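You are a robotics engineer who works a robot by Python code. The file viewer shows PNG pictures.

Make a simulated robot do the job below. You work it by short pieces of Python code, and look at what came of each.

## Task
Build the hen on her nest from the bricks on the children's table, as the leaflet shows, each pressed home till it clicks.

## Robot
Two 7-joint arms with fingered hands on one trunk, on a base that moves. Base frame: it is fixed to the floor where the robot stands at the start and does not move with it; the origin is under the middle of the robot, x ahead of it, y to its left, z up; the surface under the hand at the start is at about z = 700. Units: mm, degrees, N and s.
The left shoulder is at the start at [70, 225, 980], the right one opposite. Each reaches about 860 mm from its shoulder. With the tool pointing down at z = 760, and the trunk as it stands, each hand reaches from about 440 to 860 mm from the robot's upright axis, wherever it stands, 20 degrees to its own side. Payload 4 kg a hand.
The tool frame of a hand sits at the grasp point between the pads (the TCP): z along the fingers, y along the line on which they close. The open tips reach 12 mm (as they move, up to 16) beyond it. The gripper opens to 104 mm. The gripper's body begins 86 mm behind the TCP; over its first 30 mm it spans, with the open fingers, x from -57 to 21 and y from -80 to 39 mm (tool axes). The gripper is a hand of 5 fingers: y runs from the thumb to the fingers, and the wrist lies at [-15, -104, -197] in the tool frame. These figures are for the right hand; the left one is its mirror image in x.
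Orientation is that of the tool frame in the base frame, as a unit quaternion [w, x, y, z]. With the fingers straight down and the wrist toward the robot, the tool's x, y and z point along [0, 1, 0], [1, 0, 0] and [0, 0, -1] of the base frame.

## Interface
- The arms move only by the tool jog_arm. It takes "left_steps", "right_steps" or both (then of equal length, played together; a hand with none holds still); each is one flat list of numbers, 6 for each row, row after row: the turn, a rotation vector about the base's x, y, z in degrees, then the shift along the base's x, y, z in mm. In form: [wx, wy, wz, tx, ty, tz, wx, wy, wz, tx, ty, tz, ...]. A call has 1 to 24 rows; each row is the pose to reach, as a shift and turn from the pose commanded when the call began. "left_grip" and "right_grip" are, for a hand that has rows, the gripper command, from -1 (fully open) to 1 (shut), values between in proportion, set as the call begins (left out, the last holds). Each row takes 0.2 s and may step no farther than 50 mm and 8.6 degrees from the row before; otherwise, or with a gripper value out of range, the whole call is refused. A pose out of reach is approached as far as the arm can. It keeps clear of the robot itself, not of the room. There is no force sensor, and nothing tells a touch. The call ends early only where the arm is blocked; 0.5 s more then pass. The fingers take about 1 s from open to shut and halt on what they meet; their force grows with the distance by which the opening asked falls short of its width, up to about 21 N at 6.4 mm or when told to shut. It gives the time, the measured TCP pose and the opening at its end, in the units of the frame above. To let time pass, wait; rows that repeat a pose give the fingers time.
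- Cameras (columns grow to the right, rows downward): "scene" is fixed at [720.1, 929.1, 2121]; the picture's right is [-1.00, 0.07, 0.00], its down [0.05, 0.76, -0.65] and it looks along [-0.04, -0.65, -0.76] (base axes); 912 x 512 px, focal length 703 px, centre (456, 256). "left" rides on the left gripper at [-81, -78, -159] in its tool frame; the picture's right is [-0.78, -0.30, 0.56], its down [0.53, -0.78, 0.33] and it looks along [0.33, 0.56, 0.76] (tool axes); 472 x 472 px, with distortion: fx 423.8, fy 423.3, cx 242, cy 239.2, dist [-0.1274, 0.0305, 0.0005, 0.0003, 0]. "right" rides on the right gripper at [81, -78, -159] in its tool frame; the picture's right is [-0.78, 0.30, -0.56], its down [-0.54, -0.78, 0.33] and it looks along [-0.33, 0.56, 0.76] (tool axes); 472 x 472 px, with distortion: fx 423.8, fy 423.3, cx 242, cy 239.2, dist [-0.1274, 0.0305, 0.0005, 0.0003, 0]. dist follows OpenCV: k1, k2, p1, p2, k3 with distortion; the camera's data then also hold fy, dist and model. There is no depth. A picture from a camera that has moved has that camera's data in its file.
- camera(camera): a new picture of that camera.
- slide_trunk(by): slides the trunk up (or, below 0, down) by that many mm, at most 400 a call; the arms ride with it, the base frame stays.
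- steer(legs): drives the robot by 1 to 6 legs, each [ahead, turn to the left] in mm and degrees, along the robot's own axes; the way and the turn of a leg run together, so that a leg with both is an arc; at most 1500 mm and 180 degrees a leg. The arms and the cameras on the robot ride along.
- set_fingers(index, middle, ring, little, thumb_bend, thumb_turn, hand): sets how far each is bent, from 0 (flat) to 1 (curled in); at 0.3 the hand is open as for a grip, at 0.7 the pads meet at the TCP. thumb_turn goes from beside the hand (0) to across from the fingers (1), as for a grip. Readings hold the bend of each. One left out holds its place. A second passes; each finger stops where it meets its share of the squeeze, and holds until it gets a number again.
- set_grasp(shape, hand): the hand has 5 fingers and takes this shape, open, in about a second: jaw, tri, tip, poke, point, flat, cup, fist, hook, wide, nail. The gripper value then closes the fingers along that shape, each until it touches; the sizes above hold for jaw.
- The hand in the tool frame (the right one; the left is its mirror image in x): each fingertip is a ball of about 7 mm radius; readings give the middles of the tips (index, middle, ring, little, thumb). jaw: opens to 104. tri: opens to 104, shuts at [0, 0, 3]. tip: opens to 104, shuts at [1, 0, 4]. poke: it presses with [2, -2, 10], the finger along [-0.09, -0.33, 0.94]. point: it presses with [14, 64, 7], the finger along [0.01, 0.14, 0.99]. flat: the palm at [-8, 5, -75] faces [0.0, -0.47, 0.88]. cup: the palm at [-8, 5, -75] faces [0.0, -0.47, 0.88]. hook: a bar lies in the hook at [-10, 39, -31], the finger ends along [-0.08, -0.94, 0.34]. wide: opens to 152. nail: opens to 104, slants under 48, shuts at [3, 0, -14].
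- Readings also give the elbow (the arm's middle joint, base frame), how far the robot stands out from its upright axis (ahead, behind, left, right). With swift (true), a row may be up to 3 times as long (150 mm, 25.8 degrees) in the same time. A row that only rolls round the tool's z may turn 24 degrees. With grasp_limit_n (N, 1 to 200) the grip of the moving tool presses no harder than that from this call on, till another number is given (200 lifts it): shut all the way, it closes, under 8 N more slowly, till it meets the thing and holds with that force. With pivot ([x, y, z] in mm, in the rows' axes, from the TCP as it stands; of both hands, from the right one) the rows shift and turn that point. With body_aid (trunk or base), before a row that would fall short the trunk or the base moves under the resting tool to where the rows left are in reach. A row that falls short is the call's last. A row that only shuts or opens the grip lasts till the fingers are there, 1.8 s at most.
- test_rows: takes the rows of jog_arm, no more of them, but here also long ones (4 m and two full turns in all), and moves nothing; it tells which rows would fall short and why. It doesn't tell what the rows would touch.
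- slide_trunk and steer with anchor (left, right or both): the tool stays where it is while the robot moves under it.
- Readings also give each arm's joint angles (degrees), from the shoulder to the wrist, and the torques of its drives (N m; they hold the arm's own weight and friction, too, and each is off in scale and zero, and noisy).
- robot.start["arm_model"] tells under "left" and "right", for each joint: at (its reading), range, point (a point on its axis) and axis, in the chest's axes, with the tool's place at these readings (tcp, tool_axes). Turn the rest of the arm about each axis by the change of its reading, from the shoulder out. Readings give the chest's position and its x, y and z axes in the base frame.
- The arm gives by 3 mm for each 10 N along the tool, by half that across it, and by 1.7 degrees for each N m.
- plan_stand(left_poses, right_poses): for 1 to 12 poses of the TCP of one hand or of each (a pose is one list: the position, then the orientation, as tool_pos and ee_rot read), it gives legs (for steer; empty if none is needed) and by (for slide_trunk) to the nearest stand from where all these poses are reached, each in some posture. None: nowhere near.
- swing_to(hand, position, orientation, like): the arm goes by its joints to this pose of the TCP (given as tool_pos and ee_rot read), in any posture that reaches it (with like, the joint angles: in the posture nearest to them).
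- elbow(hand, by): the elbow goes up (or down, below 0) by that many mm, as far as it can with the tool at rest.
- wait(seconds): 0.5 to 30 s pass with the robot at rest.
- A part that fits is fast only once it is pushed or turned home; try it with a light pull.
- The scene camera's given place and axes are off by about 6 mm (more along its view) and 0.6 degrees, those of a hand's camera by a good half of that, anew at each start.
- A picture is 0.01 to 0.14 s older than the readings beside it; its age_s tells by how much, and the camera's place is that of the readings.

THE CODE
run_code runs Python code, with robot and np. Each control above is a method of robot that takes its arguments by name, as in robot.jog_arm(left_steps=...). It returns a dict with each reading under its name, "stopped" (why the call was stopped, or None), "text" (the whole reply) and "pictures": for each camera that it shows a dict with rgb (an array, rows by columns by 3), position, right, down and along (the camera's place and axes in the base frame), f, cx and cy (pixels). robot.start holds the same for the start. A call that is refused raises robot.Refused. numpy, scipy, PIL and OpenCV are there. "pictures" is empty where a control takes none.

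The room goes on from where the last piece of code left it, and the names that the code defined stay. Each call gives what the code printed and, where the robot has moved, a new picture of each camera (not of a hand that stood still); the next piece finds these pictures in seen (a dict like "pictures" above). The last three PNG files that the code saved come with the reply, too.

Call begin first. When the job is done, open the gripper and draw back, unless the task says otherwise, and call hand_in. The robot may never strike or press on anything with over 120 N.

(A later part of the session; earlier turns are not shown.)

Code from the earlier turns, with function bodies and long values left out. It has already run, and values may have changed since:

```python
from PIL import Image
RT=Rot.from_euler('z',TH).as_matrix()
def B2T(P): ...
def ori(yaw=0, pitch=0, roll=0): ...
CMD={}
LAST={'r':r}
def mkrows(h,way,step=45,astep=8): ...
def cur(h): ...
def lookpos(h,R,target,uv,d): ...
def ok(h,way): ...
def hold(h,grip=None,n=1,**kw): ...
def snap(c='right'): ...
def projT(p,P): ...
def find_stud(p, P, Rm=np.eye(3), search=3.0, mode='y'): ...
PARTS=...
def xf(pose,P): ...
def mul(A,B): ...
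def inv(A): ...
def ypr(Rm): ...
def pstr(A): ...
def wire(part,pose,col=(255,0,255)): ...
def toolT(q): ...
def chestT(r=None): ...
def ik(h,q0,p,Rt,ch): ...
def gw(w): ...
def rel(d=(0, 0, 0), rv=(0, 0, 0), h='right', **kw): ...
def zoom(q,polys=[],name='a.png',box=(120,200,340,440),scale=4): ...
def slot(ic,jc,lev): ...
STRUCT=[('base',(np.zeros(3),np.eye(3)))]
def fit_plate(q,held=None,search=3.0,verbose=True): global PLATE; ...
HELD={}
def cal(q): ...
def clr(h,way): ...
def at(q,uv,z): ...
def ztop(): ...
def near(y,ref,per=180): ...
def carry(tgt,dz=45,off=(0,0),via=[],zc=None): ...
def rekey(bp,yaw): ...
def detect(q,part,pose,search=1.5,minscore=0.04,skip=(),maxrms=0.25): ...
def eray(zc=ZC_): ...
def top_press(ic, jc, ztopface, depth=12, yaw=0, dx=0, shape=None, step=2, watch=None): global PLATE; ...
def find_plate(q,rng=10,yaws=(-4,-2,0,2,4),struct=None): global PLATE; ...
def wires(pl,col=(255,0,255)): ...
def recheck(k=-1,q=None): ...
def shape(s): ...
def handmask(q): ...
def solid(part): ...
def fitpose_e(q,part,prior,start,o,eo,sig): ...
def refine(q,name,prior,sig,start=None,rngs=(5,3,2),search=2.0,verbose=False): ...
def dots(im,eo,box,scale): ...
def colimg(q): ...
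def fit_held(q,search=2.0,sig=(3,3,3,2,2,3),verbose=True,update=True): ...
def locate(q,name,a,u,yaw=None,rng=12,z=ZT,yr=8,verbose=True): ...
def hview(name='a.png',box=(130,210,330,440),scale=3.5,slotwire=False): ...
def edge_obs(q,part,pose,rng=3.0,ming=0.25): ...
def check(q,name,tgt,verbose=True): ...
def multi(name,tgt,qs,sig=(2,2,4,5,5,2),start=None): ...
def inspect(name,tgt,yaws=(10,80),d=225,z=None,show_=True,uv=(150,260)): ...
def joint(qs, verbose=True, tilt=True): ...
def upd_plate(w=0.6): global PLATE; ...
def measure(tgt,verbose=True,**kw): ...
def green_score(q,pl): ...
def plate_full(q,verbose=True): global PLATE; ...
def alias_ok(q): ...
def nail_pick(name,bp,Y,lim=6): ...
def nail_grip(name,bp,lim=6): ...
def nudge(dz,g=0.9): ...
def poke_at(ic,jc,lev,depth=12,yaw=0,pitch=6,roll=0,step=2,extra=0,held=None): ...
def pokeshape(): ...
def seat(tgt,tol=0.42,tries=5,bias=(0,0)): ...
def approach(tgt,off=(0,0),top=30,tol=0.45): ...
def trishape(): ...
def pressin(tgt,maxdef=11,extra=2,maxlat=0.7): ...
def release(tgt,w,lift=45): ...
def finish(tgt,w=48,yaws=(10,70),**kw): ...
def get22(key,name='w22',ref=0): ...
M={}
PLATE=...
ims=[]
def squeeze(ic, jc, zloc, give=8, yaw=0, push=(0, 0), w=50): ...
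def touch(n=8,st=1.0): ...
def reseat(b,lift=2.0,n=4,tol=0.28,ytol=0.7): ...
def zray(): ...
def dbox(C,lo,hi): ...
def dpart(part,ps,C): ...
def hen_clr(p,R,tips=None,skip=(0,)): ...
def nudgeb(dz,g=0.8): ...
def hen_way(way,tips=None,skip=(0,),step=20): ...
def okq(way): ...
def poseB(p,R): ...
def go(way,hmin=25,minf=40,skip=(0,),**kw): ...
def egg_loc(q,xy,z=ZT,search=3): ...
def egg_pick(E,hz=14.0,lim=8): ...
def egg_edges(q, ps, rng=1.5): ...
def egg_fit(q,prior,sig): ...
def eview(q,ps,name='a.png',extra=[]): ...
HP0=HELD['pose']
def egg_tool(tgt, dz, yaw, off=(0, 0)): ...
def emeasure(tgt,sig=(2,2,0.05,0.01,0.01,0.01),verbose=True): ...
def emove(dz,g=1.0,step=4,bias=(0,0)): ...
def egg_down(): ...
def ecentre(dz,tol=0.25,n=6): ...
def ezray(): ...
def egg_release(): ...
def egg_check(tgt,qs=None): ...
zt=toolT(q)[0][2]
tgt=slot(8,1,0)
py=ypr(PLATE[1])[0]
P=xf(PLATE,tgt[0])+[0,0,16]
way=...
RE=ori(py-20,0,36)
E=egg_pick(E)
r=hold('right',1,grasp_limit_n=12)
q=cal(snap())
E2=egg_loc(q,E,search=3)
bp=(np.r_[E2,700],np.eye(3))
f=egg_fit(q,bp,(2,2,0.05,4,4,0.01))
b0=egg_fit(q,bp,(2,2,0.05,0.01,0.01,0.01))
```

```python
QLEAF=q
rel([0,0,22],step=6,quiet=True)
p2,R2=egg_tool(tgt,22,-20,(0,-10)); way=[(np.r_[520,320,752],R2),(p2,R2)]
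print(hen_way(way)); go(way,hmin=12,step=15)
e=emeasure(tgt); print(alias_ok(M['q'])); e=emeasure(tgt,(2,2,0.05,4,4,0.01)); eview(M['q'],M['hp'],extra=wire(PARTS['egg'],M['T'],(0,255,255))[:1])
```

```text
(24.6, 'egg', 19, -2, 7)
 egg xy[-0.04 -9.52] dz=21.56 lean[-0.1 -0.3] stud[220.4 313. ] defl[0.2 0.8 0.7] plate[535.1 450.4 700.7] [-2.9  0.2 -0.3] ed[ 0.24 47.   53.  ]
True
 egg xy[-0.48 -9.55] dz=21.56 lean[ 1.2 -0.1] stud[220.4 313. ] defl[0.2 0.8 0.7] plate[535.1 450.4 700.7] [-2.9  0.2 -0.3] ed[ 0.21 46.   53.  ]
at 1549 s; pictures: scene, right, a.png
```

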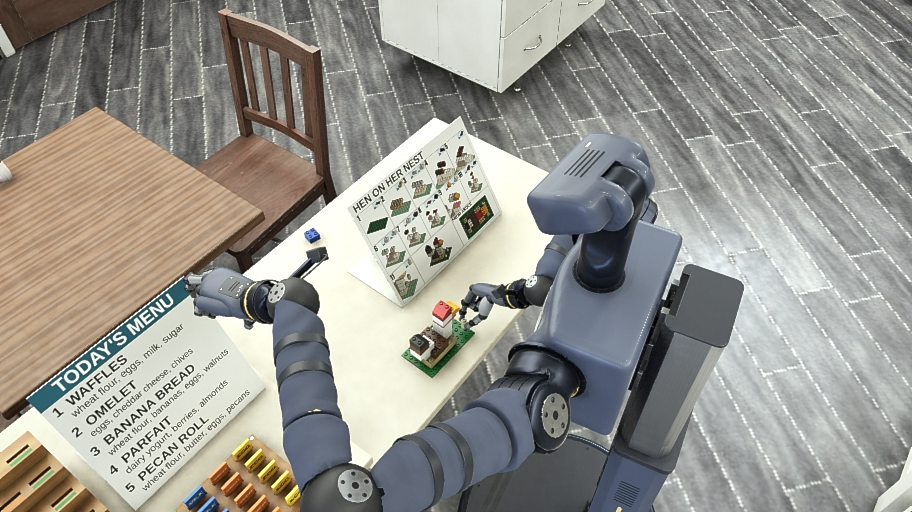

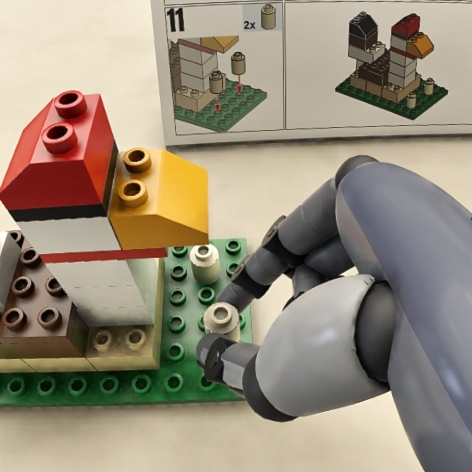

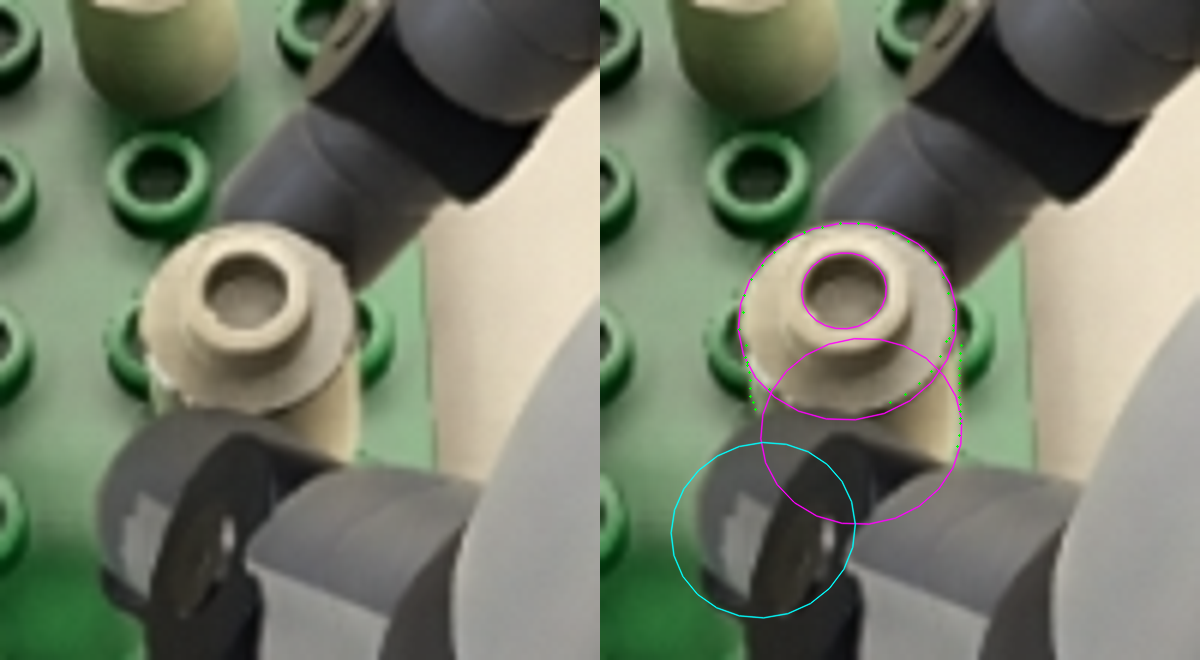

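```python
e=emeasure(tgt,verbose=False); emove(11,step=5); e=emeasure(tgt); print(hen_clr(cur('right'),CMD['right'][1]))
C=xf(inv(M['T']),B2T(M['q']['position'])); d=xf(e,np.array([0,0,23.7]))-C; d/=d[2]; eb=-d[:2]*1.5+[0.15,0]; print('eb',eb)
emove(5.5,0.9,bias=eb); e=emeasure(tgt); ecentre(4.5)
M['df0']=M['df'].copy(); s0=M['suv'].copy()
for k in range(7):
    e=M['e']; er=e[0][:2]-eb
    rel(M['T'][1]@np.r_[-0.6*er*(np.hypot(*er)>0.3 and e[0][2]>2.8),0]+[0,0,-0.8],quiet=True); e=emeasure(tgt)
    if e[0][2]<2.8 and np.hypot(*(e[0][:2]-eb))>0.45: ecentre(3.0)
    elif e[0][2]<1.9 or np.linalg.norm(M['suv']-s0)>0.5: break
print(ezray())
```

```text
egg xy[-0.45 -0.25] dz=11.39 lean[-0.1 -0.4] stud[220.9 313.3] defl[-0.6 -0.1  0.8] plate[534.6 449.4 700.4] [-2.9  0.2 -0.4] ed[ 0.28 45.   53.  ]
(14.1, 'tan', 1, [-0.0, -14.0, 4.0, 8.0])
eb [0.88 0.07]
 egg xy[ 1.48 -0.21] dz=5.66 lean[-0.1 -0.4] stud[221.  313.3] defl[ 0.4 -0.   1.1] plate[535.  449.9 700.6] [-2.9  0.1 -0.3] ed[ 0.3 42.  54. ]
 egg xy[ 0.13 -0.3 ] dz=5.58 lean[-0.1 -0.3] stud[220.9 313.3] defl[-0.6 -0.8  1.6] plate[534.9 449.4 700.7] [-2.9  0.1 -0.3] ed[ 0.3 44.  55. ]
 egg xy[0.76 0.41] dz=5.48 lean[-0.1 -0.4] stud[220.9 313.3] defl[-0.9  0.3  2. ] plate[534.4 450.  700.8] [-2.9  0.1 -0.3] ed[ 0.32 45.   56.  ]
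 egg xy[1.13 0.5 ] dz=4.33 lean[-0.1 -0.4] stud[221.  313.3] defl[-0.9  0.3  0.2] plate[534.2 449.6 699.8] [-2.9  0.1 -0.4] ed[ 0.31 46.   56.  ]
 egg xy[0.49 0.01] dz=4.20 lean[-0.1 -0.4] stud[221.  313.3] defl[-0.9 -0.2  0.1] plate[534.6 449.3 700. ] [-2.9  0.2 -0.4] ed[ 0.26 45.   54.  ]
 egg xy[ 1.43 -0.17] dz=4.77 lean[-0.1 -0.3] stud[221.  313.3] defl[-0.3 -0.4  1.4] plate[534.6 449.4 701. ] [-2.9  0.1 -0.3] ed[ 0.31 45.   55.  ]
 egg xy[ 1.26 -0.19] dz=4.54 lean[-0.1 -0.4] stud[221.  313.3] defl[-0.  -0.6  1.5] plate[534.7 449.4 701.1] [-2.9  0.1 -0.3] ed[ 0.32 46.   55.  ]
 egg xy[ 1.33 -0.12] dz=3.33 lean[-0.1 -0.4] stud[221.  313.3] defl[ 0.1 -0.4  0.6] plate[534.5 449.8 700.6] [-2.9  0.1 -0.3] ed[ 0.28 46.   55.  ]
 egg xy[0.43 0.44] dz=2.40 lean[-0.1 -0.4] stud[221.6 314.2] defl[-0.1 -0.4  0.7] plate[534.6 448.9 700.9] [-2.9  0.1 -0.3] ed[ 0.42 45.   52.  ]
 egg xy[-0.02  0.06] dz=3.18 lean[-0.1 -0.4] stud[222.2 314.9] defl[ 0.8 -0.5  0.3] plate[535.6 448.8 700.2] [-2.7  0.2 -0.4] ed[ 0.29 40.   48.  ]
 egg xy[ 0.05 -0.02] dz=3.36 lean[-0.1 -0.4] stud[222.2 315.1] defl[ 0.3 -0.4  0.6] plate[535.6 448.8 700.2] [-2.7  0.2 -0.4] ed[ 0.38 40.   48.  ]
 egg xy[0.78 0.73] dz=3.12 lean[-0.1 -0.3] stud[221.4 314.5] defl[-0.4  1.2  0.7] plate[534.8 450.  700.2] [-2.6  0.1 -0.3] ed[ 0.5 36.  50. ]
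 egg xy[1.03 0.37] dz=3.27 lean[-0.1 -0.4] stud[221.6 314.5] defl[0.3 1.2 0.8] plate[535.3 450.1 700. ] [-2.4  0.1 -0.3] ed[ 0.3 45.  50. ]
 egg xy[1.71 0.28] dz=3.01 lean[-0.1 -0.4] stud[221.8 314.2] defl[0.8 1.4 0.8] plate[535.3 450.1 700. ] [-2.5  0.1 -0.3] ed[ 0.27 48.   53.  ]
 egg xy[1.71 0.02] dz=2.90 lean[-0.1 -0.4] stud[221.7 313.7] defl[0.8 1.1 0.4] plate[535.  450.1 699.8] [-2.5  0.1 -0.3] ed[ 0.2 45.  50. ]
 egg xy[0.35 0.07] dz=2.06 lean[-0.1 -0.4] stud[222.  313.7] defl[-0.1  0.   1.2] plate[534.9 449.  700.5] [-2.5  0.1 -0.4] ed[ 0.19 46.   48.  ]
 egg xy[ 0.33 -0.16] dz=2.02 lean[-0.1 -0.3] stud[222.  313.7] defl[-0.8 -0.4 -0. ] plate[534.8 448.7 699.9] [-2.7  0.1 -0.3] ed[ 0.3 46.  51. ]
 egg xy[0.77 0.26] dz=1.88 lean[-0.1 -0.4] stud[221.5 313.3] defl[-0.5  0.3 -0.8] plate[535.1 449.1 699.9] [-2.6  0.1 -0.3] ed[ 0.18 47.   52.  ]
 egg xy[0.73 0.31] dz=1.93 lean[-0.1 -0.4] stud[221.3 313.6] defl[-0.4  0.2  0. ] plate[535.1 449.1 699.9] [-2.6  0.1 -0.3] ed[ 0.29 46.   50.  ]
(3.37, -0.1)
at 1558 s; pictures: scene, right
```

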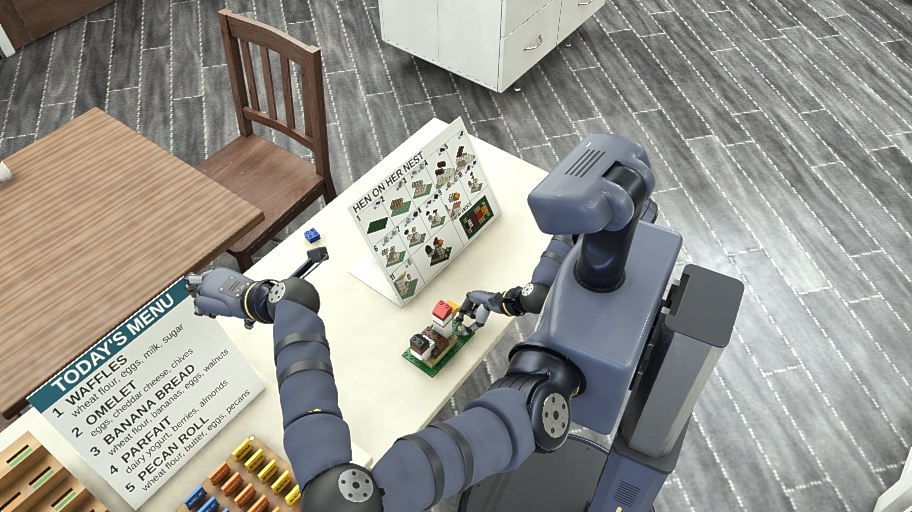

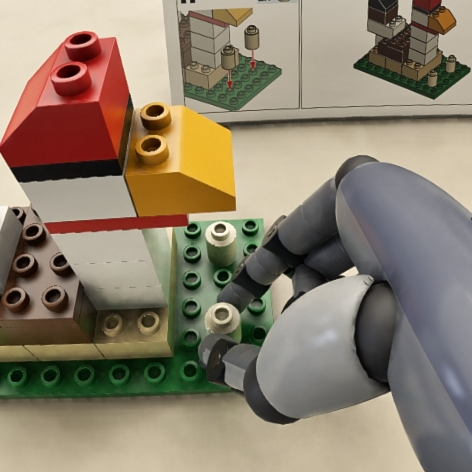

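```python
M['df0']=np.array([0,0,0.0]); done=0
for k in range(9):
    rel([0,0,-1.0],quiet=True); e=emeasure(tgt); g=M['df'][2]-M['df0'][2]; zr=ezray(); print('   give',round(g,1),zr)
    if g>3.4 or abs(zr[1])>1.1: break
e=emeasure(tgt,(2,2,0.05,4,4,0.01)); eview(M['q'],M['hp'],extra=wire(PARTS['egg'],M['T'],(0,255,255)))
```

```text
egg xy[1.   0.41] dz=1.64 lean[-0.1 -0.4] stud[220.9 313.1] defl[-0.2  0.3  0.7] plate[535.2 449.1 699.9] [-2.6  0.1 -0.4] ed[ 0.31 45.   49.  ]
   give 0.7 (3.61, -0.16)
 egg xy[1.07 0.5 ] dz=1.59 lean[-0.1 -0.4] stud[220.8 312.9] defl[-0.2  0.3  1.6] plate[535.2 449.1 699.8] [-2.6  0.1 -0.4] ed[ 0.39 42.   52.  ]
   give 1.6 (3.71, -0.24)
 egg xy[1.23 0.28] dz=0.39 lean[-0.1 -0.4] stud[220.6 312.5] defl[ 0.  -0.1  1.9] plate[535.4 449.  700.2] [-2.6  0.1 -0.4] ed[ 0.25 50.   52.  ]
   give 1.9 (2.78, -0.02)
 egg xy[1.61 0.98] dz=-0.88 lean[-0.1 -0.4] stud[220.  312.3] defl[-0.2  0.6  1.6] plate[534.8 449.2 700.3] [-2.6  0.1 -0.4] ed[ 0.45 33.   41.  ]
   give 1.6 (2.42, -0.67)
 egg xy[1.38 0.34] dz=-1.54 lean[-0.1 -0.4] stud[220.5 312.5] defl[0.3 0.2 2.2] plate[535.6 449.3 700.5] [-2.6  0.1 -0.4] ed[ 0.31 49.   52.  ]
   give 2.2 (1.15, -0.07)
 egg xy[1.41 0.27] dz=-1.75 lean[-0.2 -0.4] stud[220.5 312.4] defl[0.3 0.1 3. ] plate[535.6 449.3 700.4] [-2.6  0.2 -0.4] ed[ 0.18 48.   52.  ]
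   give 3.0 (0.93, 0.04)
 egg xy[1.27 0.42] dz=-1.91 lean[-0.2 -0.5] stud[220.2 312.8] defl[-0.2  0.1  3.9] plate[535.  449.4 700.6] [-2.5  0.2 -0.4] ed[ 0.28 48.   51.  ]
   give 3.9 (0.49, -0.1)
 egg xy[1.06 0.23] dz=-1.92 lean[0.4 0.2] stud[220.2 312.8] defl[-0.2  0.1  3.9] plate[535.  449.4 700.6] [-2.5  0.2 -0.3] ed[ 0.15 47.   50.  ]
at 1561 s; pictures: scene, right, a.png
```

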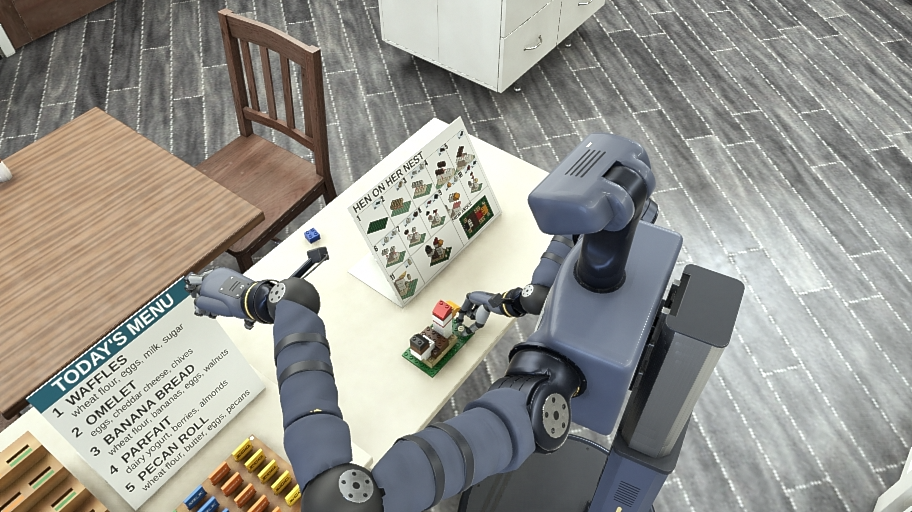

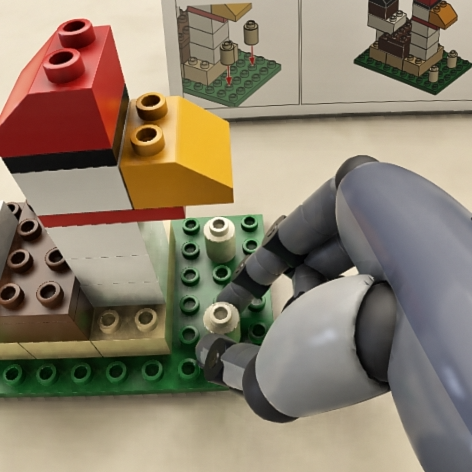

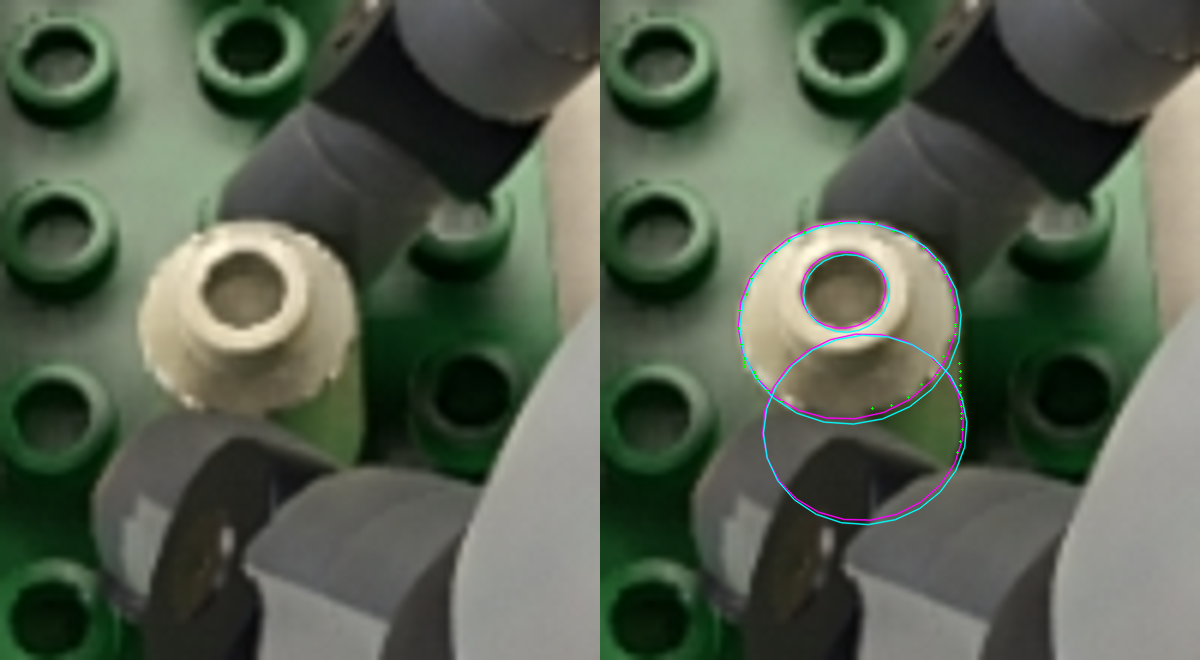

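```python
egg_release(); STRUCT.append(('egg',tgt))
EQ=[]
for t_ in (slot(8,1,0),slot(8,4,0)):
    try: q,T=egg_check(t_)
    except Exception as ex: print(ex)
EQ.append(q)
c=projT(q,T[0]+[-24,0,10])[0].astype(int); zoom(q,wire(PARTS['egg'],T,(0,255,255))+wire(PARTS['egg'],mul(M['pl'],tgt),(0,255,255)),'a.png',(c[0]-70,c[1]-70,c[0]+70,c[1]+70),6)
```

```text
egg stud off [0.28 0.09] ray [-0.42 -0.2 ] => gap 0.63 score 0.4
 egg stud off [-0.18 -0.07] ray [-0.67 -0.2 ] => gap -0.27 score 0.35
at 1566 s; pictures: scene, right, a.png
```

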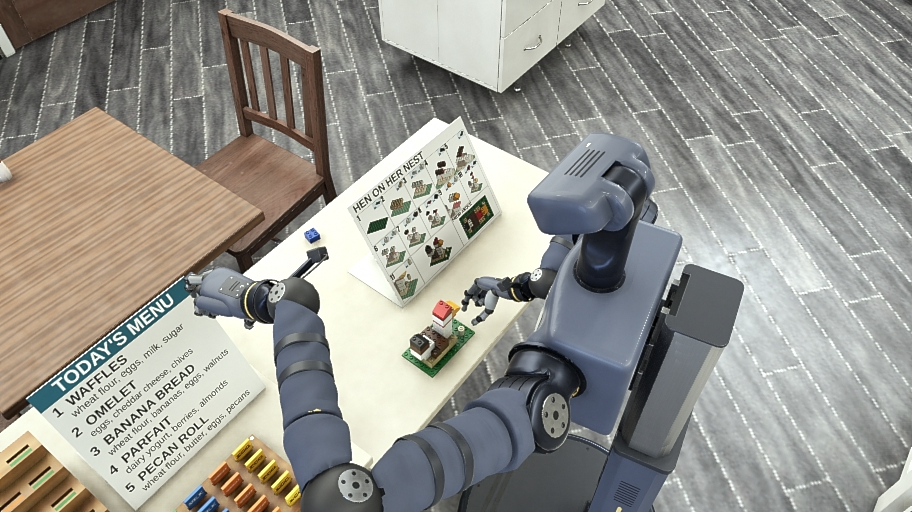

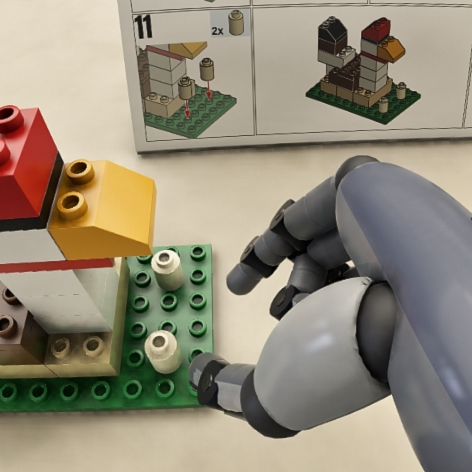

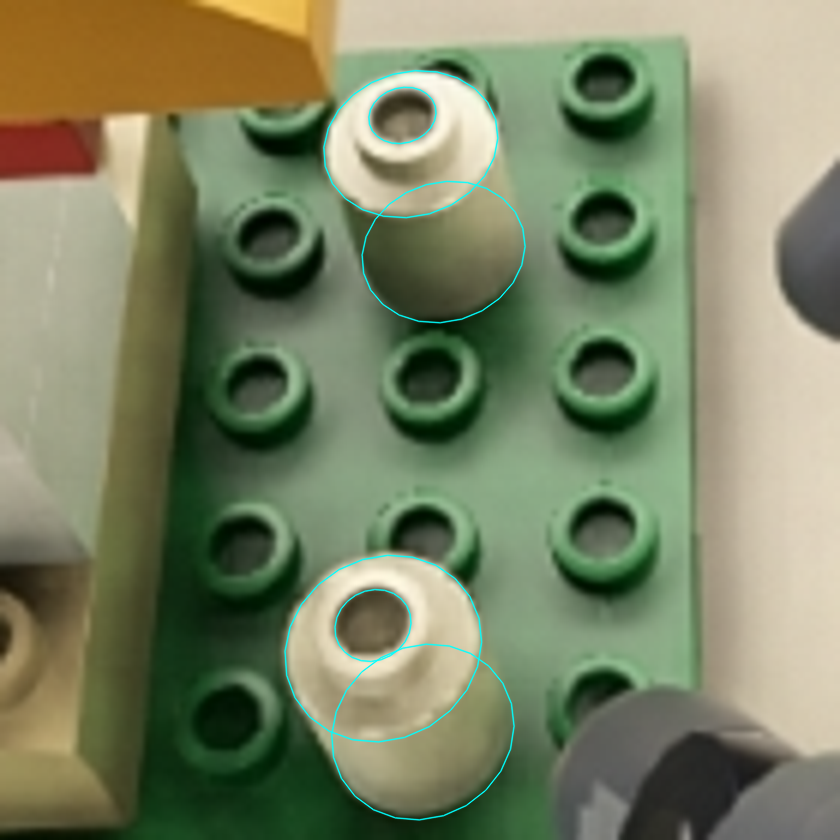

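```python
go([(np.r_[515,300,790],None)],step=15)
Pe=xf(PLATE,np.array([0,-56,18.]))
for R,uv,d in ((ori(45),(130,230),230),(ori(85,10),(130,230),230),(ori(60,25),(130,200),240)):
    p=lookpos('right',R,Pe,uv,d); c=cur('right'); way=[(np.r_[c[:2],max(c[2],p[2],790)],None),(np.r_[p[:2],max(c[2],p[2],790)],R),(p,R)]
    o=okq(way); print(p,o,clr('right',way),hen_way(way))
```

```text
[548.96 331.99 759.25] True ((82.5, 3, 12, 13), (179.3, 18, 0)) (14.5, 'oslope', 15, 5, 12)
[584.   349.91 753.06] True ((70.2, 3, 16, 17), (158.2, 18, 16)) (14.4, 'oslope', 15, 5, 16)
[555.45 307.54 736.88] True ((84.6, 1, 14, 15), (100.6, 18, 14)) (27.5, 'oslope', 15, 7, 13)
at 1568 s; pictures: scene, right
```

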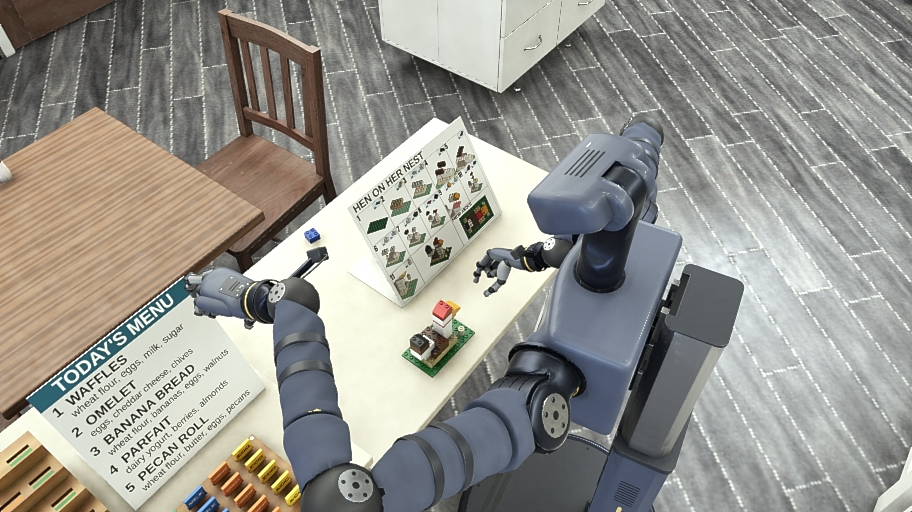

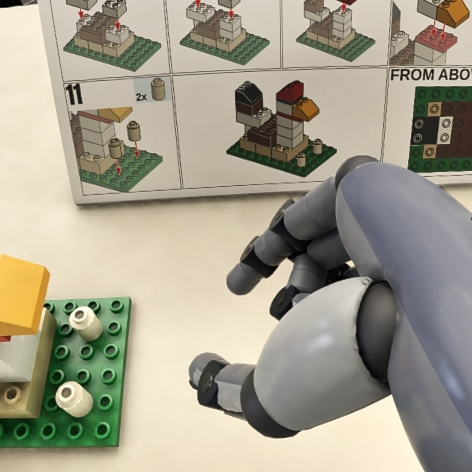

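```python
EQ.append(cal(snap()))
for R,uv,d in ((ori(45,20),(130,215),245),(ori(85,25),(130,215),245)):
    p=lookpos('right',R,Pe,uv,d); c=cur('right'); zc=max(c[2],p[2],770); way=[(np.r_[c[0],min(c[1],295),zc],None),(np.r_[p[0],min(p[1],295),zc],R),(p,R)]
    print(p,hen_way(way)); go(way,hmin=22,step=15); EQ.append(cal(snap()))
def egg_tri(qs):
    for j in (1,4):
        A=[];b_=[]; t_=slot(8,j,0)
        for q in qs:
            pl=fit_plate(q,verbose=False); T=mul(pl,t_); d=find_stud(q,xf(T,np.array([0,0,23.7])),T[1],1.5,'y')
            if not d or d['score']<0.1: continue
            P=xf(inv(T),np.r_[at(q,d['uv'],T[0][2]+23.7),T[0][2]+23.7]); v=P-xf(inv(T),B2T(q['position'])); v/=np.linalg.norm(v); N=np.eye(3)-np.outer(v,v); A.append(N); b_.append(N@(P-[0,0,23.7]))
            print('   ',P[:2].round(2),(v/v[2])[:2].round(2))
        x=np.linalg.lstsq(np.vstack(A),np.concatenate(b_),rcond=None)[0]; print('egg',j,'stud offset xyz',x.round(2),'n',len(A))
egg_tri(EQ)
ims=[]
for q in EQ[-2:]:
    pl=fit_plate(q,verbose=False); c=projT(q,Pe)[0].astype(int); ims.append(zoom(q,[],None,(c[0]-70,c[1]-70,c[0]+70,c[1]+70),5))
Image.fromarray(np.hstack(ims)).save('a.png')
```

```text
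[530.91 309.99 750.57] (22.8, 'oslope', 15, 7, 13)
[584.66 325.51 745.19] (21.2, 'oslope', 15, 7, 9)
hen (21.2, 'oslope', 15, 7, 9)
Traceback (most recent call last):
  File "code211", line 4, in <module>
    print(p,hen_way(way)); go(way,hmin=22,step=15); EQ.append(cal(snap()))
                           ~~^^^^^^^^^^^^^^^^^^^^^
  File "code188", line 3, in go
    if hc[0]<hmin: print('hen',hc); raise RuntimeError('hen too close')
                                    ^^^^^^^^^^^^^^^^^^^^^^^^^^^^^^^^^^^
RuntimeError: hen too close
at 1573 s; pictures: scene, right
```

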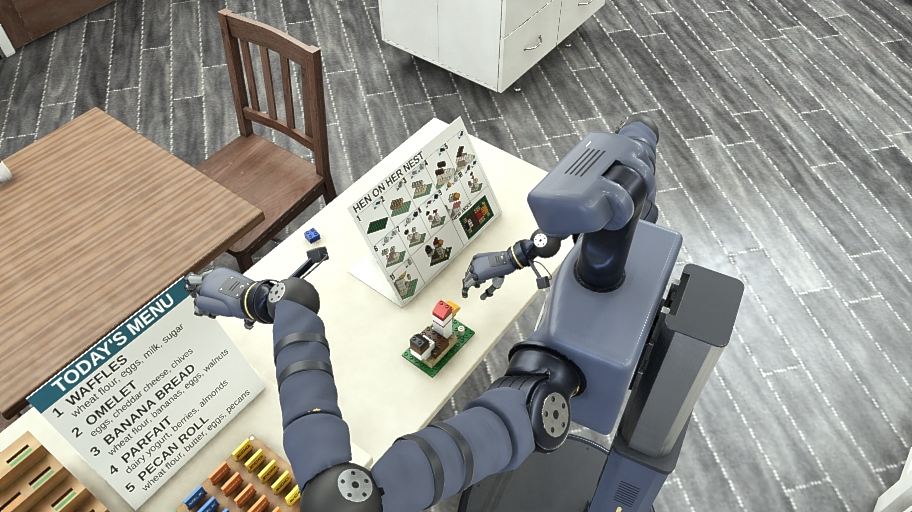

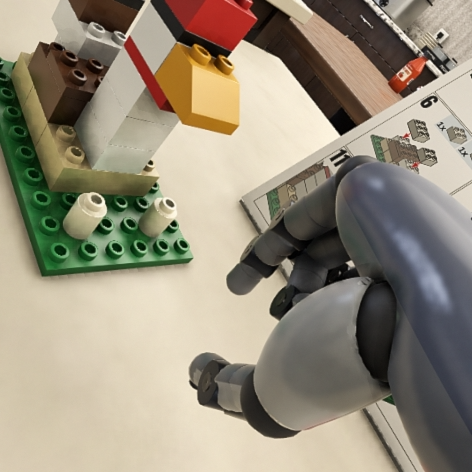

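```python
R=ori(85,25); way=[(np.r_[535,285,765],None),(np.r_[585,285,765],R),(np.r_[585,305,748],R)]
print(hen_way(way)); go(way,hmin=20,step=15); EQ.append(cal(snap()))
def egg_tri(qs):
    for j in (1,4):
        A=[];b_=[]; t_=slot(8,j,0)
        for q in qs:
            pl=fit_plate(q,verbose=False); T=mul(pl,t_); d=find_stud(q,xf(T,np.array([0,0,23.7])),T[1],1.5,'y')
            if not d or d['score']<0.1: continue
            P=xf(inv(T),np.r_[at(q,d['uv'],T[0][2]+23.7),T[0][2]+23.7]); v=P-xf(inv(T),B2T(q['position'])); v/=np.linalg.norm(v); N=np.eye(3)-np.outer(v,v); A.append(N); b_.append(N@(P-[0,0,23.7]))
            print('   ',P[:2].round(2),(v/v[2])[:2].round(2))
        x=np.linalg.lstsq(np.vstack(A),np.concatenate(b_),rcond=None)[0]; print('egg',j,'stud offset xyz',x.round(2),'n',len(A))
egg_tri(EQ)
ims=[]
for q in EQ[-2:]:
    pl=fit_plate(q,verbose=False); c=projT(q,Pe)[0].astype(int); ims.append(zoom(q,[],None,(c[0]-70,c[1]-70,c[0]+70,c[1]+70),5))
Image.fromarray(np.hstack(ims)).save('a.png')
```

```text
(34.2, 'oslope', 15, 7, 9)
STOPPED None err 35.037665589727425
time: 1576.3
left_tool_pos: [1056.5, 210.0, 1182.8]
left_ee_rot: [0.191, 0.846, 0.486, 0.108]
left_width: 84.0
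left_shape: tri
left_bend: [0.38, 0.38, 0.95, 0.96, 0.38, 0.98]
left_fingertips: [[-8.9, 48.4, 4.3], [8.3, 48.9, 3.2], [25.6, -7.5, -56.8], [37.4, -8.2, -62.0], [-0.3, -49.9, 3.3]]
left_joint angles: [-36.9, 121.9, 50.1, 116.5, 58.9, -51.5, 71.4]
left_joint torques: [12.89, 7.08, 9.0, -2.09, -0.66, 0.46, -0.03]
left_elbow: [830.8, 616.6, 1326.6]
right_tool_pos: [605.5, -141.1, 764.3]
right_ee_rot: [0.109, 0.568, 0.801, 0.153]
right_width: 29.0
right_shape: tip
right_bend: [0.57, 0.93,
t=1576.3 stop=None base=[410.2, 279.7, -30.7] chestz=1186.8
 right: T[552.1 285.9 764.3] ypr=[59.8 21.7 -0. ] w=29.0 q=[85.8, 74.4, -145.9, 111.2, -112.3, -22.1, 172.0]
Traceback (most recent call last):
  File "code212", line 2, in <module>
    print(hen_way(way)); go(way,hmin=20,step=15); EQ.append(cal(snap()))
                         ~~^^^^^^^^^^^^^^^^^^^^^
  File "code188", line 4, in go
    return spath('right',way,minf=minf,quiet=True,**kw)
  File "code44", line 29, in spath
    r=path(h,[(B2T(p),R) for p,R in ch],step=50,astep=8.5,grip=grip,quiet=True,**kw); grip=None
  File "code6", line 32, in path
    print('STOPPED',r['stopped'],'err',err); print(r['text'][:600]); sync(h,r); brief(r,(h,)); raise RuntimeError('stopped')
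                                                                                               ^^^^^^^^^^^^^^^^^^^^^^^^^^^^^
RuntimeError: stopped
at 1576 s; pictures: scene, right
```

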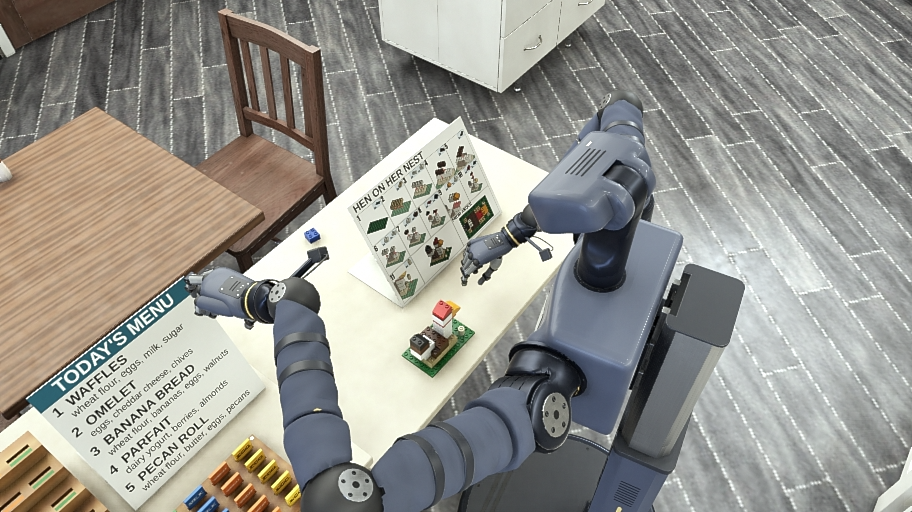

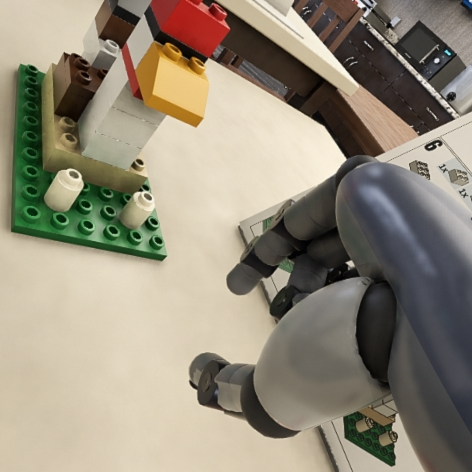

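```python
EQ.append(cal(snap()))
def egg_tri(qs):
    for j in (1,4):
        A=[];b_=[]; t_=slot(8,j,0)
        for q in qs:
            pl=fit_plate(q,verbose=False); T=mul(pl,t_); d=find_stud(q,xf(T,np.array([0,0,23.7])),T[1],1.5,'y')
            if not d or d['score']<0.1: continue
            P=xf(inv(T),np.r_[at(q,d['uv'],T[0][2]+23.7),T[0][2]+23.7]); v=P-xf(inv(T),B2T(q['position'])); v/=np.linalg.norm(v); N=np.eye(3)-np.outer(v,v); A.append(N); b_.append(N@(P-[0,0,23.7]))
            print('   ',P[:2].round(2),(v/v[2])[:2].round(2))
        x=np.linalg.lstsq(np.vstack(A),np.concatenate(b_),rcond=None)[0]; print('egg',j,'stud offset xyz',x.round(2),'n',len(A))
egg_tri(EQ)
ims=[]
for q in EQ[-2:]:
    pl=fit_plate(q,verbose=False); c=projT(q,Pe)[0].astype(int); ims.append(zoom(q,sum([wire(PARTS['egg'],mul(pl,slot(8,j,0)),(0,255,255)) for j in (1,4)],[]),None,(c[0]-70,c[1]-55,c[0]+70,c[1]+55),5))
Image.fromarray(np.hstack(ims)).save('a.png')
```

```text
[0.28 0.09] [-0.42 -0.2 ]
    [0.28 0.23] [-0.3  -0.42]
    [0.25 0.09] [-0.81 -0.86]
    [0.27 0.22] [-0.52 -1.2 ]
egg 1 stud offset xyz [0.25 0.13 0.05] n 4
    [-0.18 -0.07] [-0.67 -0.2 ]
    [-0.13 -0.07] [-0.5  -0.42]
    [-0.17 -0.05] [-1.15 -0.86]
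    [-0.16 -0.03] [-0.84 -1.2 ]
egg 4 stud offset xyz [-0.17 -0.06  0.01] n 4
at 1576 s; pictures: a.png
```

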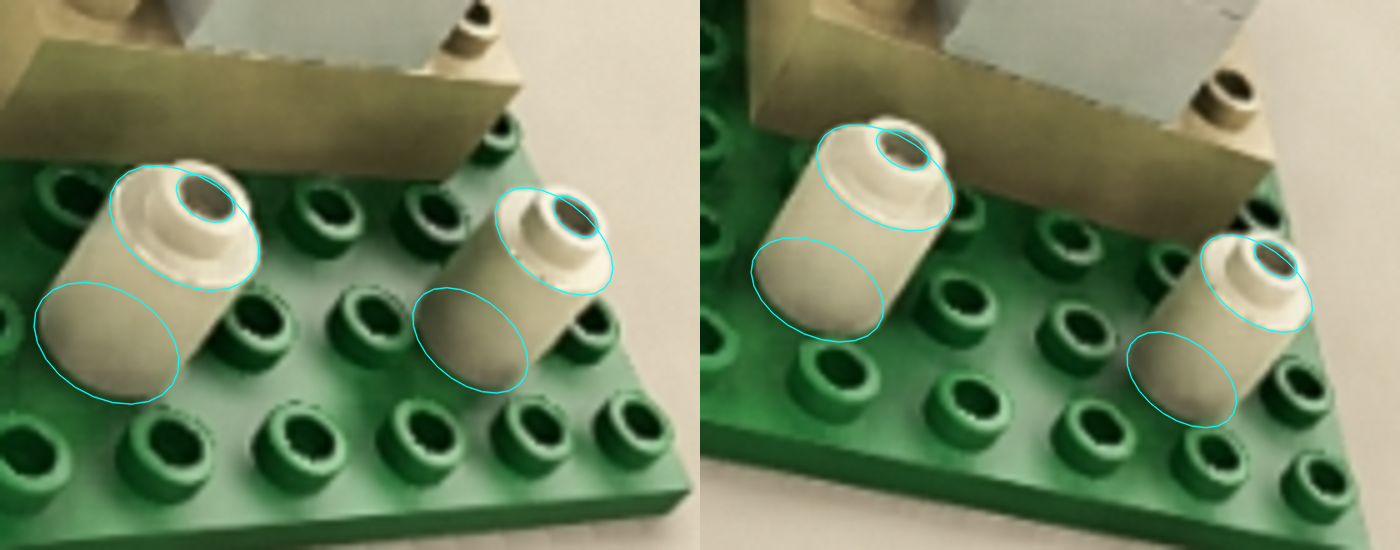

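```python
for w in [(np.r_[535,280,775],ori(45,20)),(np.r_[525,275,790],ori(10,10,18)),(np.r_[525,275,790],ori(-23,0,36)),(np.r_[545,270,790],ori(-10,0,18)),(np.r_[550,270,800],ori(5))]:
    print(okq([w]),hen_way([w]),clr('right',[w])); go([w],hmin=25,step=15); print(LAST['r']['right_joint angles'],B2T(LAST['r']['right_elbow']))
```

```text
True (48.2, 'oslope', 15, 7, 0) ((106.0, 1, 0, 2), (145.9, 18, 0))
[72.2, 82.7, -132.0, 122.3, -68.9, -22.8, 130.4] [ 343.53  -41.15 1151.9 ]
True (60.2, 'oslope', 15, 7, 0) ((113.5, 1, 2, 5), (158.8, 18, 0))
[69.4, 85.2, -127.8, 131.5, -30.4, -35.4, 125.5] [ 330.43  -42.74 1159.  ]
True (92.6, 'oslope', 15, 2, 4) ((113.7, 1, 1, 5), (177.1, 18, 4))
[60.3, 81.1, -124.5, 133.6, -30.0, -53.4, 160.2] [ 346.    -37.73 1139.7 ]
True (95.5, 'oslope', 15, 2, 0) ((95.1, 1, 2, 3), (185.0, 18, 0))
[70.9, 79.7, -122.5, 133.6, -2.6, -51.0, 123.6] [ 360.    -32.87 1147.  ]
True (103.7, 'oslope', 15, 5, 2) ((94.9, 1, 0, 3), (211.3, 18, 0))
[77.3, 74.1, -122.7, 135.2, 10.3, -60.9, 96.9] [ 394.    -18.17 1151.8 ]
at 1583 s; pictures: scene, right
```

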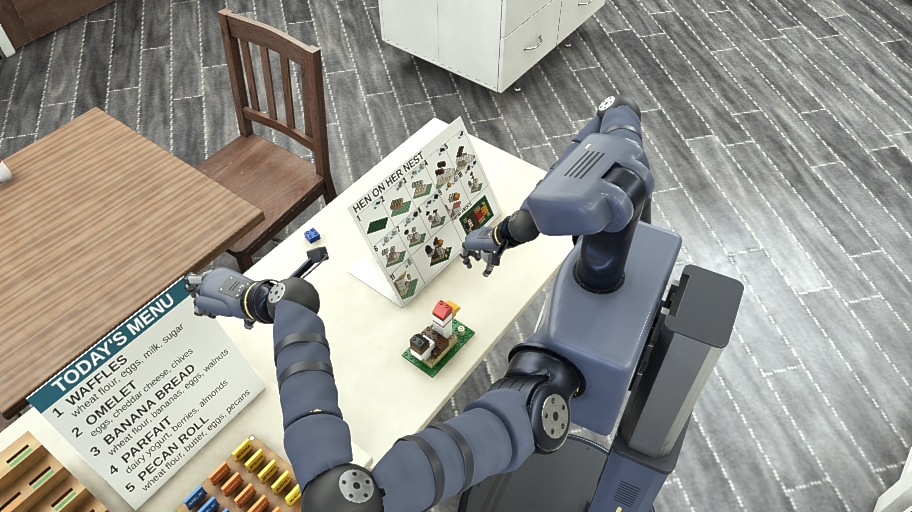

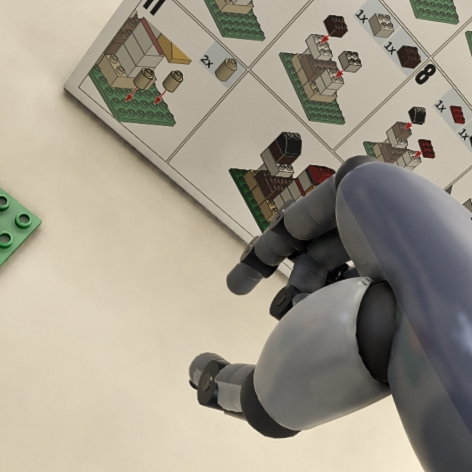

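```python
go([(np.r_[575,300,840],ori(20)),(np.r_[585,360,880],ori(30))],step=15)
FQ=[]; Pm=xf(PLATE,np.array([0,35,70.]))
for y,uv in ((75,(140,250)),(40,(140,250)),(0,(140,250)),(-15,(130,180))):
    R=ori(y); p=lookpos('right',R,Pm,uv,290); p[2]=max(p[2],872); way=[(p,R)]
    if not okq(way): print('skip',y,p); continue
    hc=hen_way(way); print(y,p,hc)
    if hc[0]<22: continue
    go(way,hmin=22,step=15); FQ.append(cal(snap()))
joint(FQ+EQ[-2:]); multi('kslope',STRUCT[13][1],FQ); multi('w23',STRUCT[9][1],FQ); multi('rslope',STRUCT[18][1],FQ);
ims=[]
for q in FQ[:4]:
    c=projT(q,Pm)[0].astype(int); ims.append(zoom(q,[],None,(c[0]-115,c[1]-115,c[0]+115,c[1]+115),2))
Image.fromarray(np.hstack(ims)).save('a.png')
```

```text
75 [557.26 423.72 872.  ] (24.1, 'rslope', 18, -2, 5)
40 [518.96 423.03 872.  ] (21.9, 'rslope', 18, -2, 4)
0 [483.91 448.92 872.  ] (21.9, 'rslope', 18, -2, 2)
skip -15 [437.95 442.87 872.  ]
  1 tan     n= 5 dz=0.41±0.12 tilt=(0.8,-0.4)
  7 b13     n= 1 dz=-0.18±1.09 tilt=(0.1,-0.0)
  8 bpl     n= 7 dz=-0.08±0.11 tilt=(0.4,0.6)
  9 w23     n= 3 dz=-0.08±0.25 tilt=(-0.8,0.1)
  13 kslope  n= 1 dz=0.64±0.74 tilt=(-0.7,-0.9)
  15 oslope  n= 5 dz=0.41±0.08 tilt=(-0.1,-0.2)
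  18 rslope  n= 2 dz=0.22±0.53 tilt=(-0.5,-0.2)
  19 egg     n= 2 dz=0.18±0.23 tilt=(0.5,-0.5)
  20 egg     n= 3 dz=0.16±0.11 tilt=(-0.3,0.5)
  rms px 0.097
 multi kslope xy(0.59,1.65) dz=-2.02 ypr[-0.4 -0.5 -0.5] studs=[2] gaps at corner studs [-2.02 -2.16 -1.88 -2.02] res=0.37
 multi w23 xy(-0.02,0.08) dz=0.02 ypr[ 0.   0.1 -0.2] studs=[2] gaps at corner studs [ 0.1  -0.03  0.08 -0.05] res=0.01
 multi rslope xy(1.02,1.23) dz=-2.96 ypr[0.5 0.  0.5] studs=[2] gaps at corner studs [-3.02 -2.89 -3.03 -2.89] res=0.39
at 1587 s; pictures: scene, right, a.png
```

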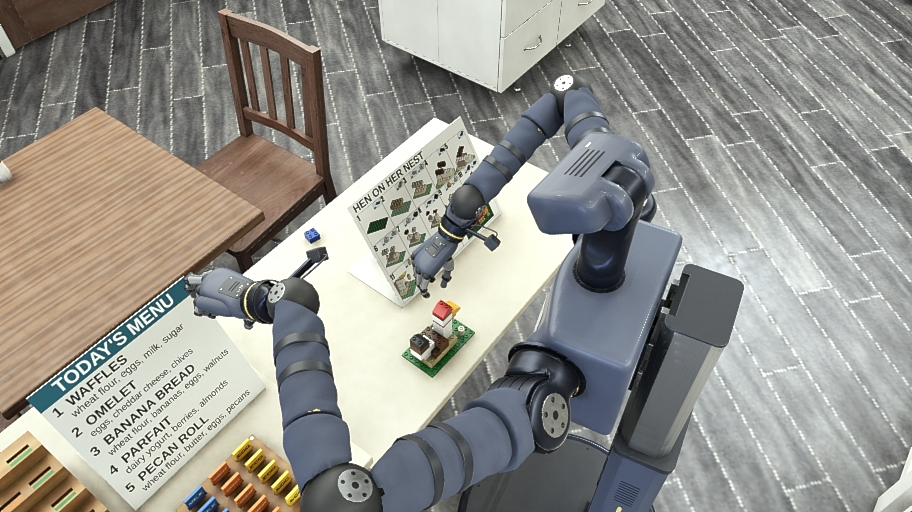

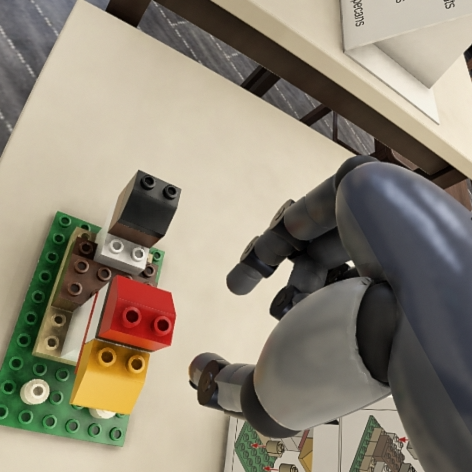

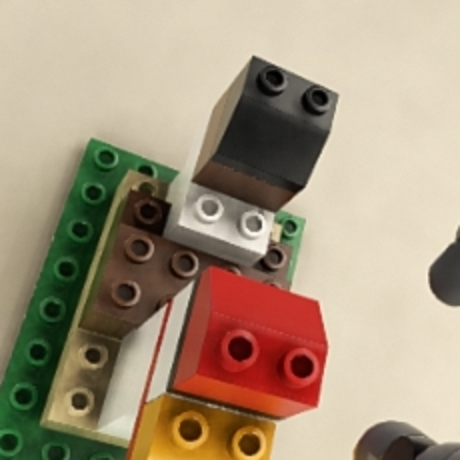

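```python
for y,uv in ((40,(140,250)),(0,(140,250)),(0,(150,330)),(20,(110,330))):
    R=ori(y); p=lookpos('right',R,Pm,uv,290); p[2]=max(p[2],882); c=cur('right'); way=[(np.r_[c[:2],max(882,c[2])],None),(p,R)]
    if not okq(way): print('skip',y,p); continue
    hc=hen_way(way); print(y,p,hc)
    if hc[0]<22: continue
    go(way,hmin=22,step=15); FQ.append(cal(snap()))
joint(FQ); multi('kslope',STRUCT[13][1],FQ); multi('w23',STRUCT[9][1],FQ); multi('rslope',STRUCT[18][1],FQ); multi('oslope',STRUCT[15][1],FQ)
ims=[]
for q in FQ[1:]:
    c=projT(q,Pm)[0].astype(int); ims.append(zoom(q,[],None,(c[0]-110,c[1]-110,c[0]+110,c[1]+110),2))
Image.fromarray(np.hstack(ims)).save('a.png')
```

```text
40 [518.96 423.03 882.  ] (31.9, 'rslope', 18, -2, 5)
skip 0 [483.91 448.92 882.  ]
0 [524.81 481.27 882.  ] (31.9, 'rslope', 18, -2, 1)
20 [542.87 460.25 883.76] (34.2, 'rslope', 18, 2, 3)
  1 tan     n= 7 dz=0.02±0.27 tilt=(0.6,-0.4)
  3 tan     n= 2 dz=-0.25±1.03 tilt=(-0.4,-0.7)
  7 b13     n= 4 dz=0.21±0.24 tilt=(0.3,-0.1)
  8 bpl     n=13 dz=0.22±0.17 tilt=(0.4,0.0)
  9 w23     n= 6 dz=0.48±0.28 tilt=(-0.6,-0.5)
  13 kslope  n= 3 dz=0.32±0.30 tilt=(-1.6,-0.9)
  15 oslope  n= 3 dz=0.50±0.44 tilt=(-0.5,-0.6)
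  18 rslope  n= 4 dz=-0.18±0.39 tilt=(-1.2,-0.4)
  20 egg     n= 4 dz=0.10±0.22 tilt=(-0.4,0.5)
  rms px 0.097
 multi kslope xy(-0.04,0.47) dz=-0.61 ypr[ 0.2  0.4 -0.4] studs=[2, 2, 0, 0] gaps at corner studs [-0.5  -0.6  -0.62 -0.73] res=0.51
 multi w23 xy(0.07,0.10) dz=-0.10 ypr[ 0.1 -0.1 -0.2] studs=[2, 2, 2, 2] gaps at corner studs [-0.05 -0.18 -0.02 -0.14] res=0.75
 multi rslope xy(-0.07,0.30) dz=0.08 ypr[0.2 0.4 0.4] studs=[2, 2, 0, 0] gaps at corner studs [ 0.08  0.2  -0.03  0.09] res=0.69
 multi oslope xy(0.25,0.08) dz=0.12 ypr[ 0.8 -0.2  0.1] studs=[2, 1, 0, 0] gaps at corner studs [0.08 0.11 0.12 0.16] res=0.58
at 1592 s; pictures: scene, right, a.png
```

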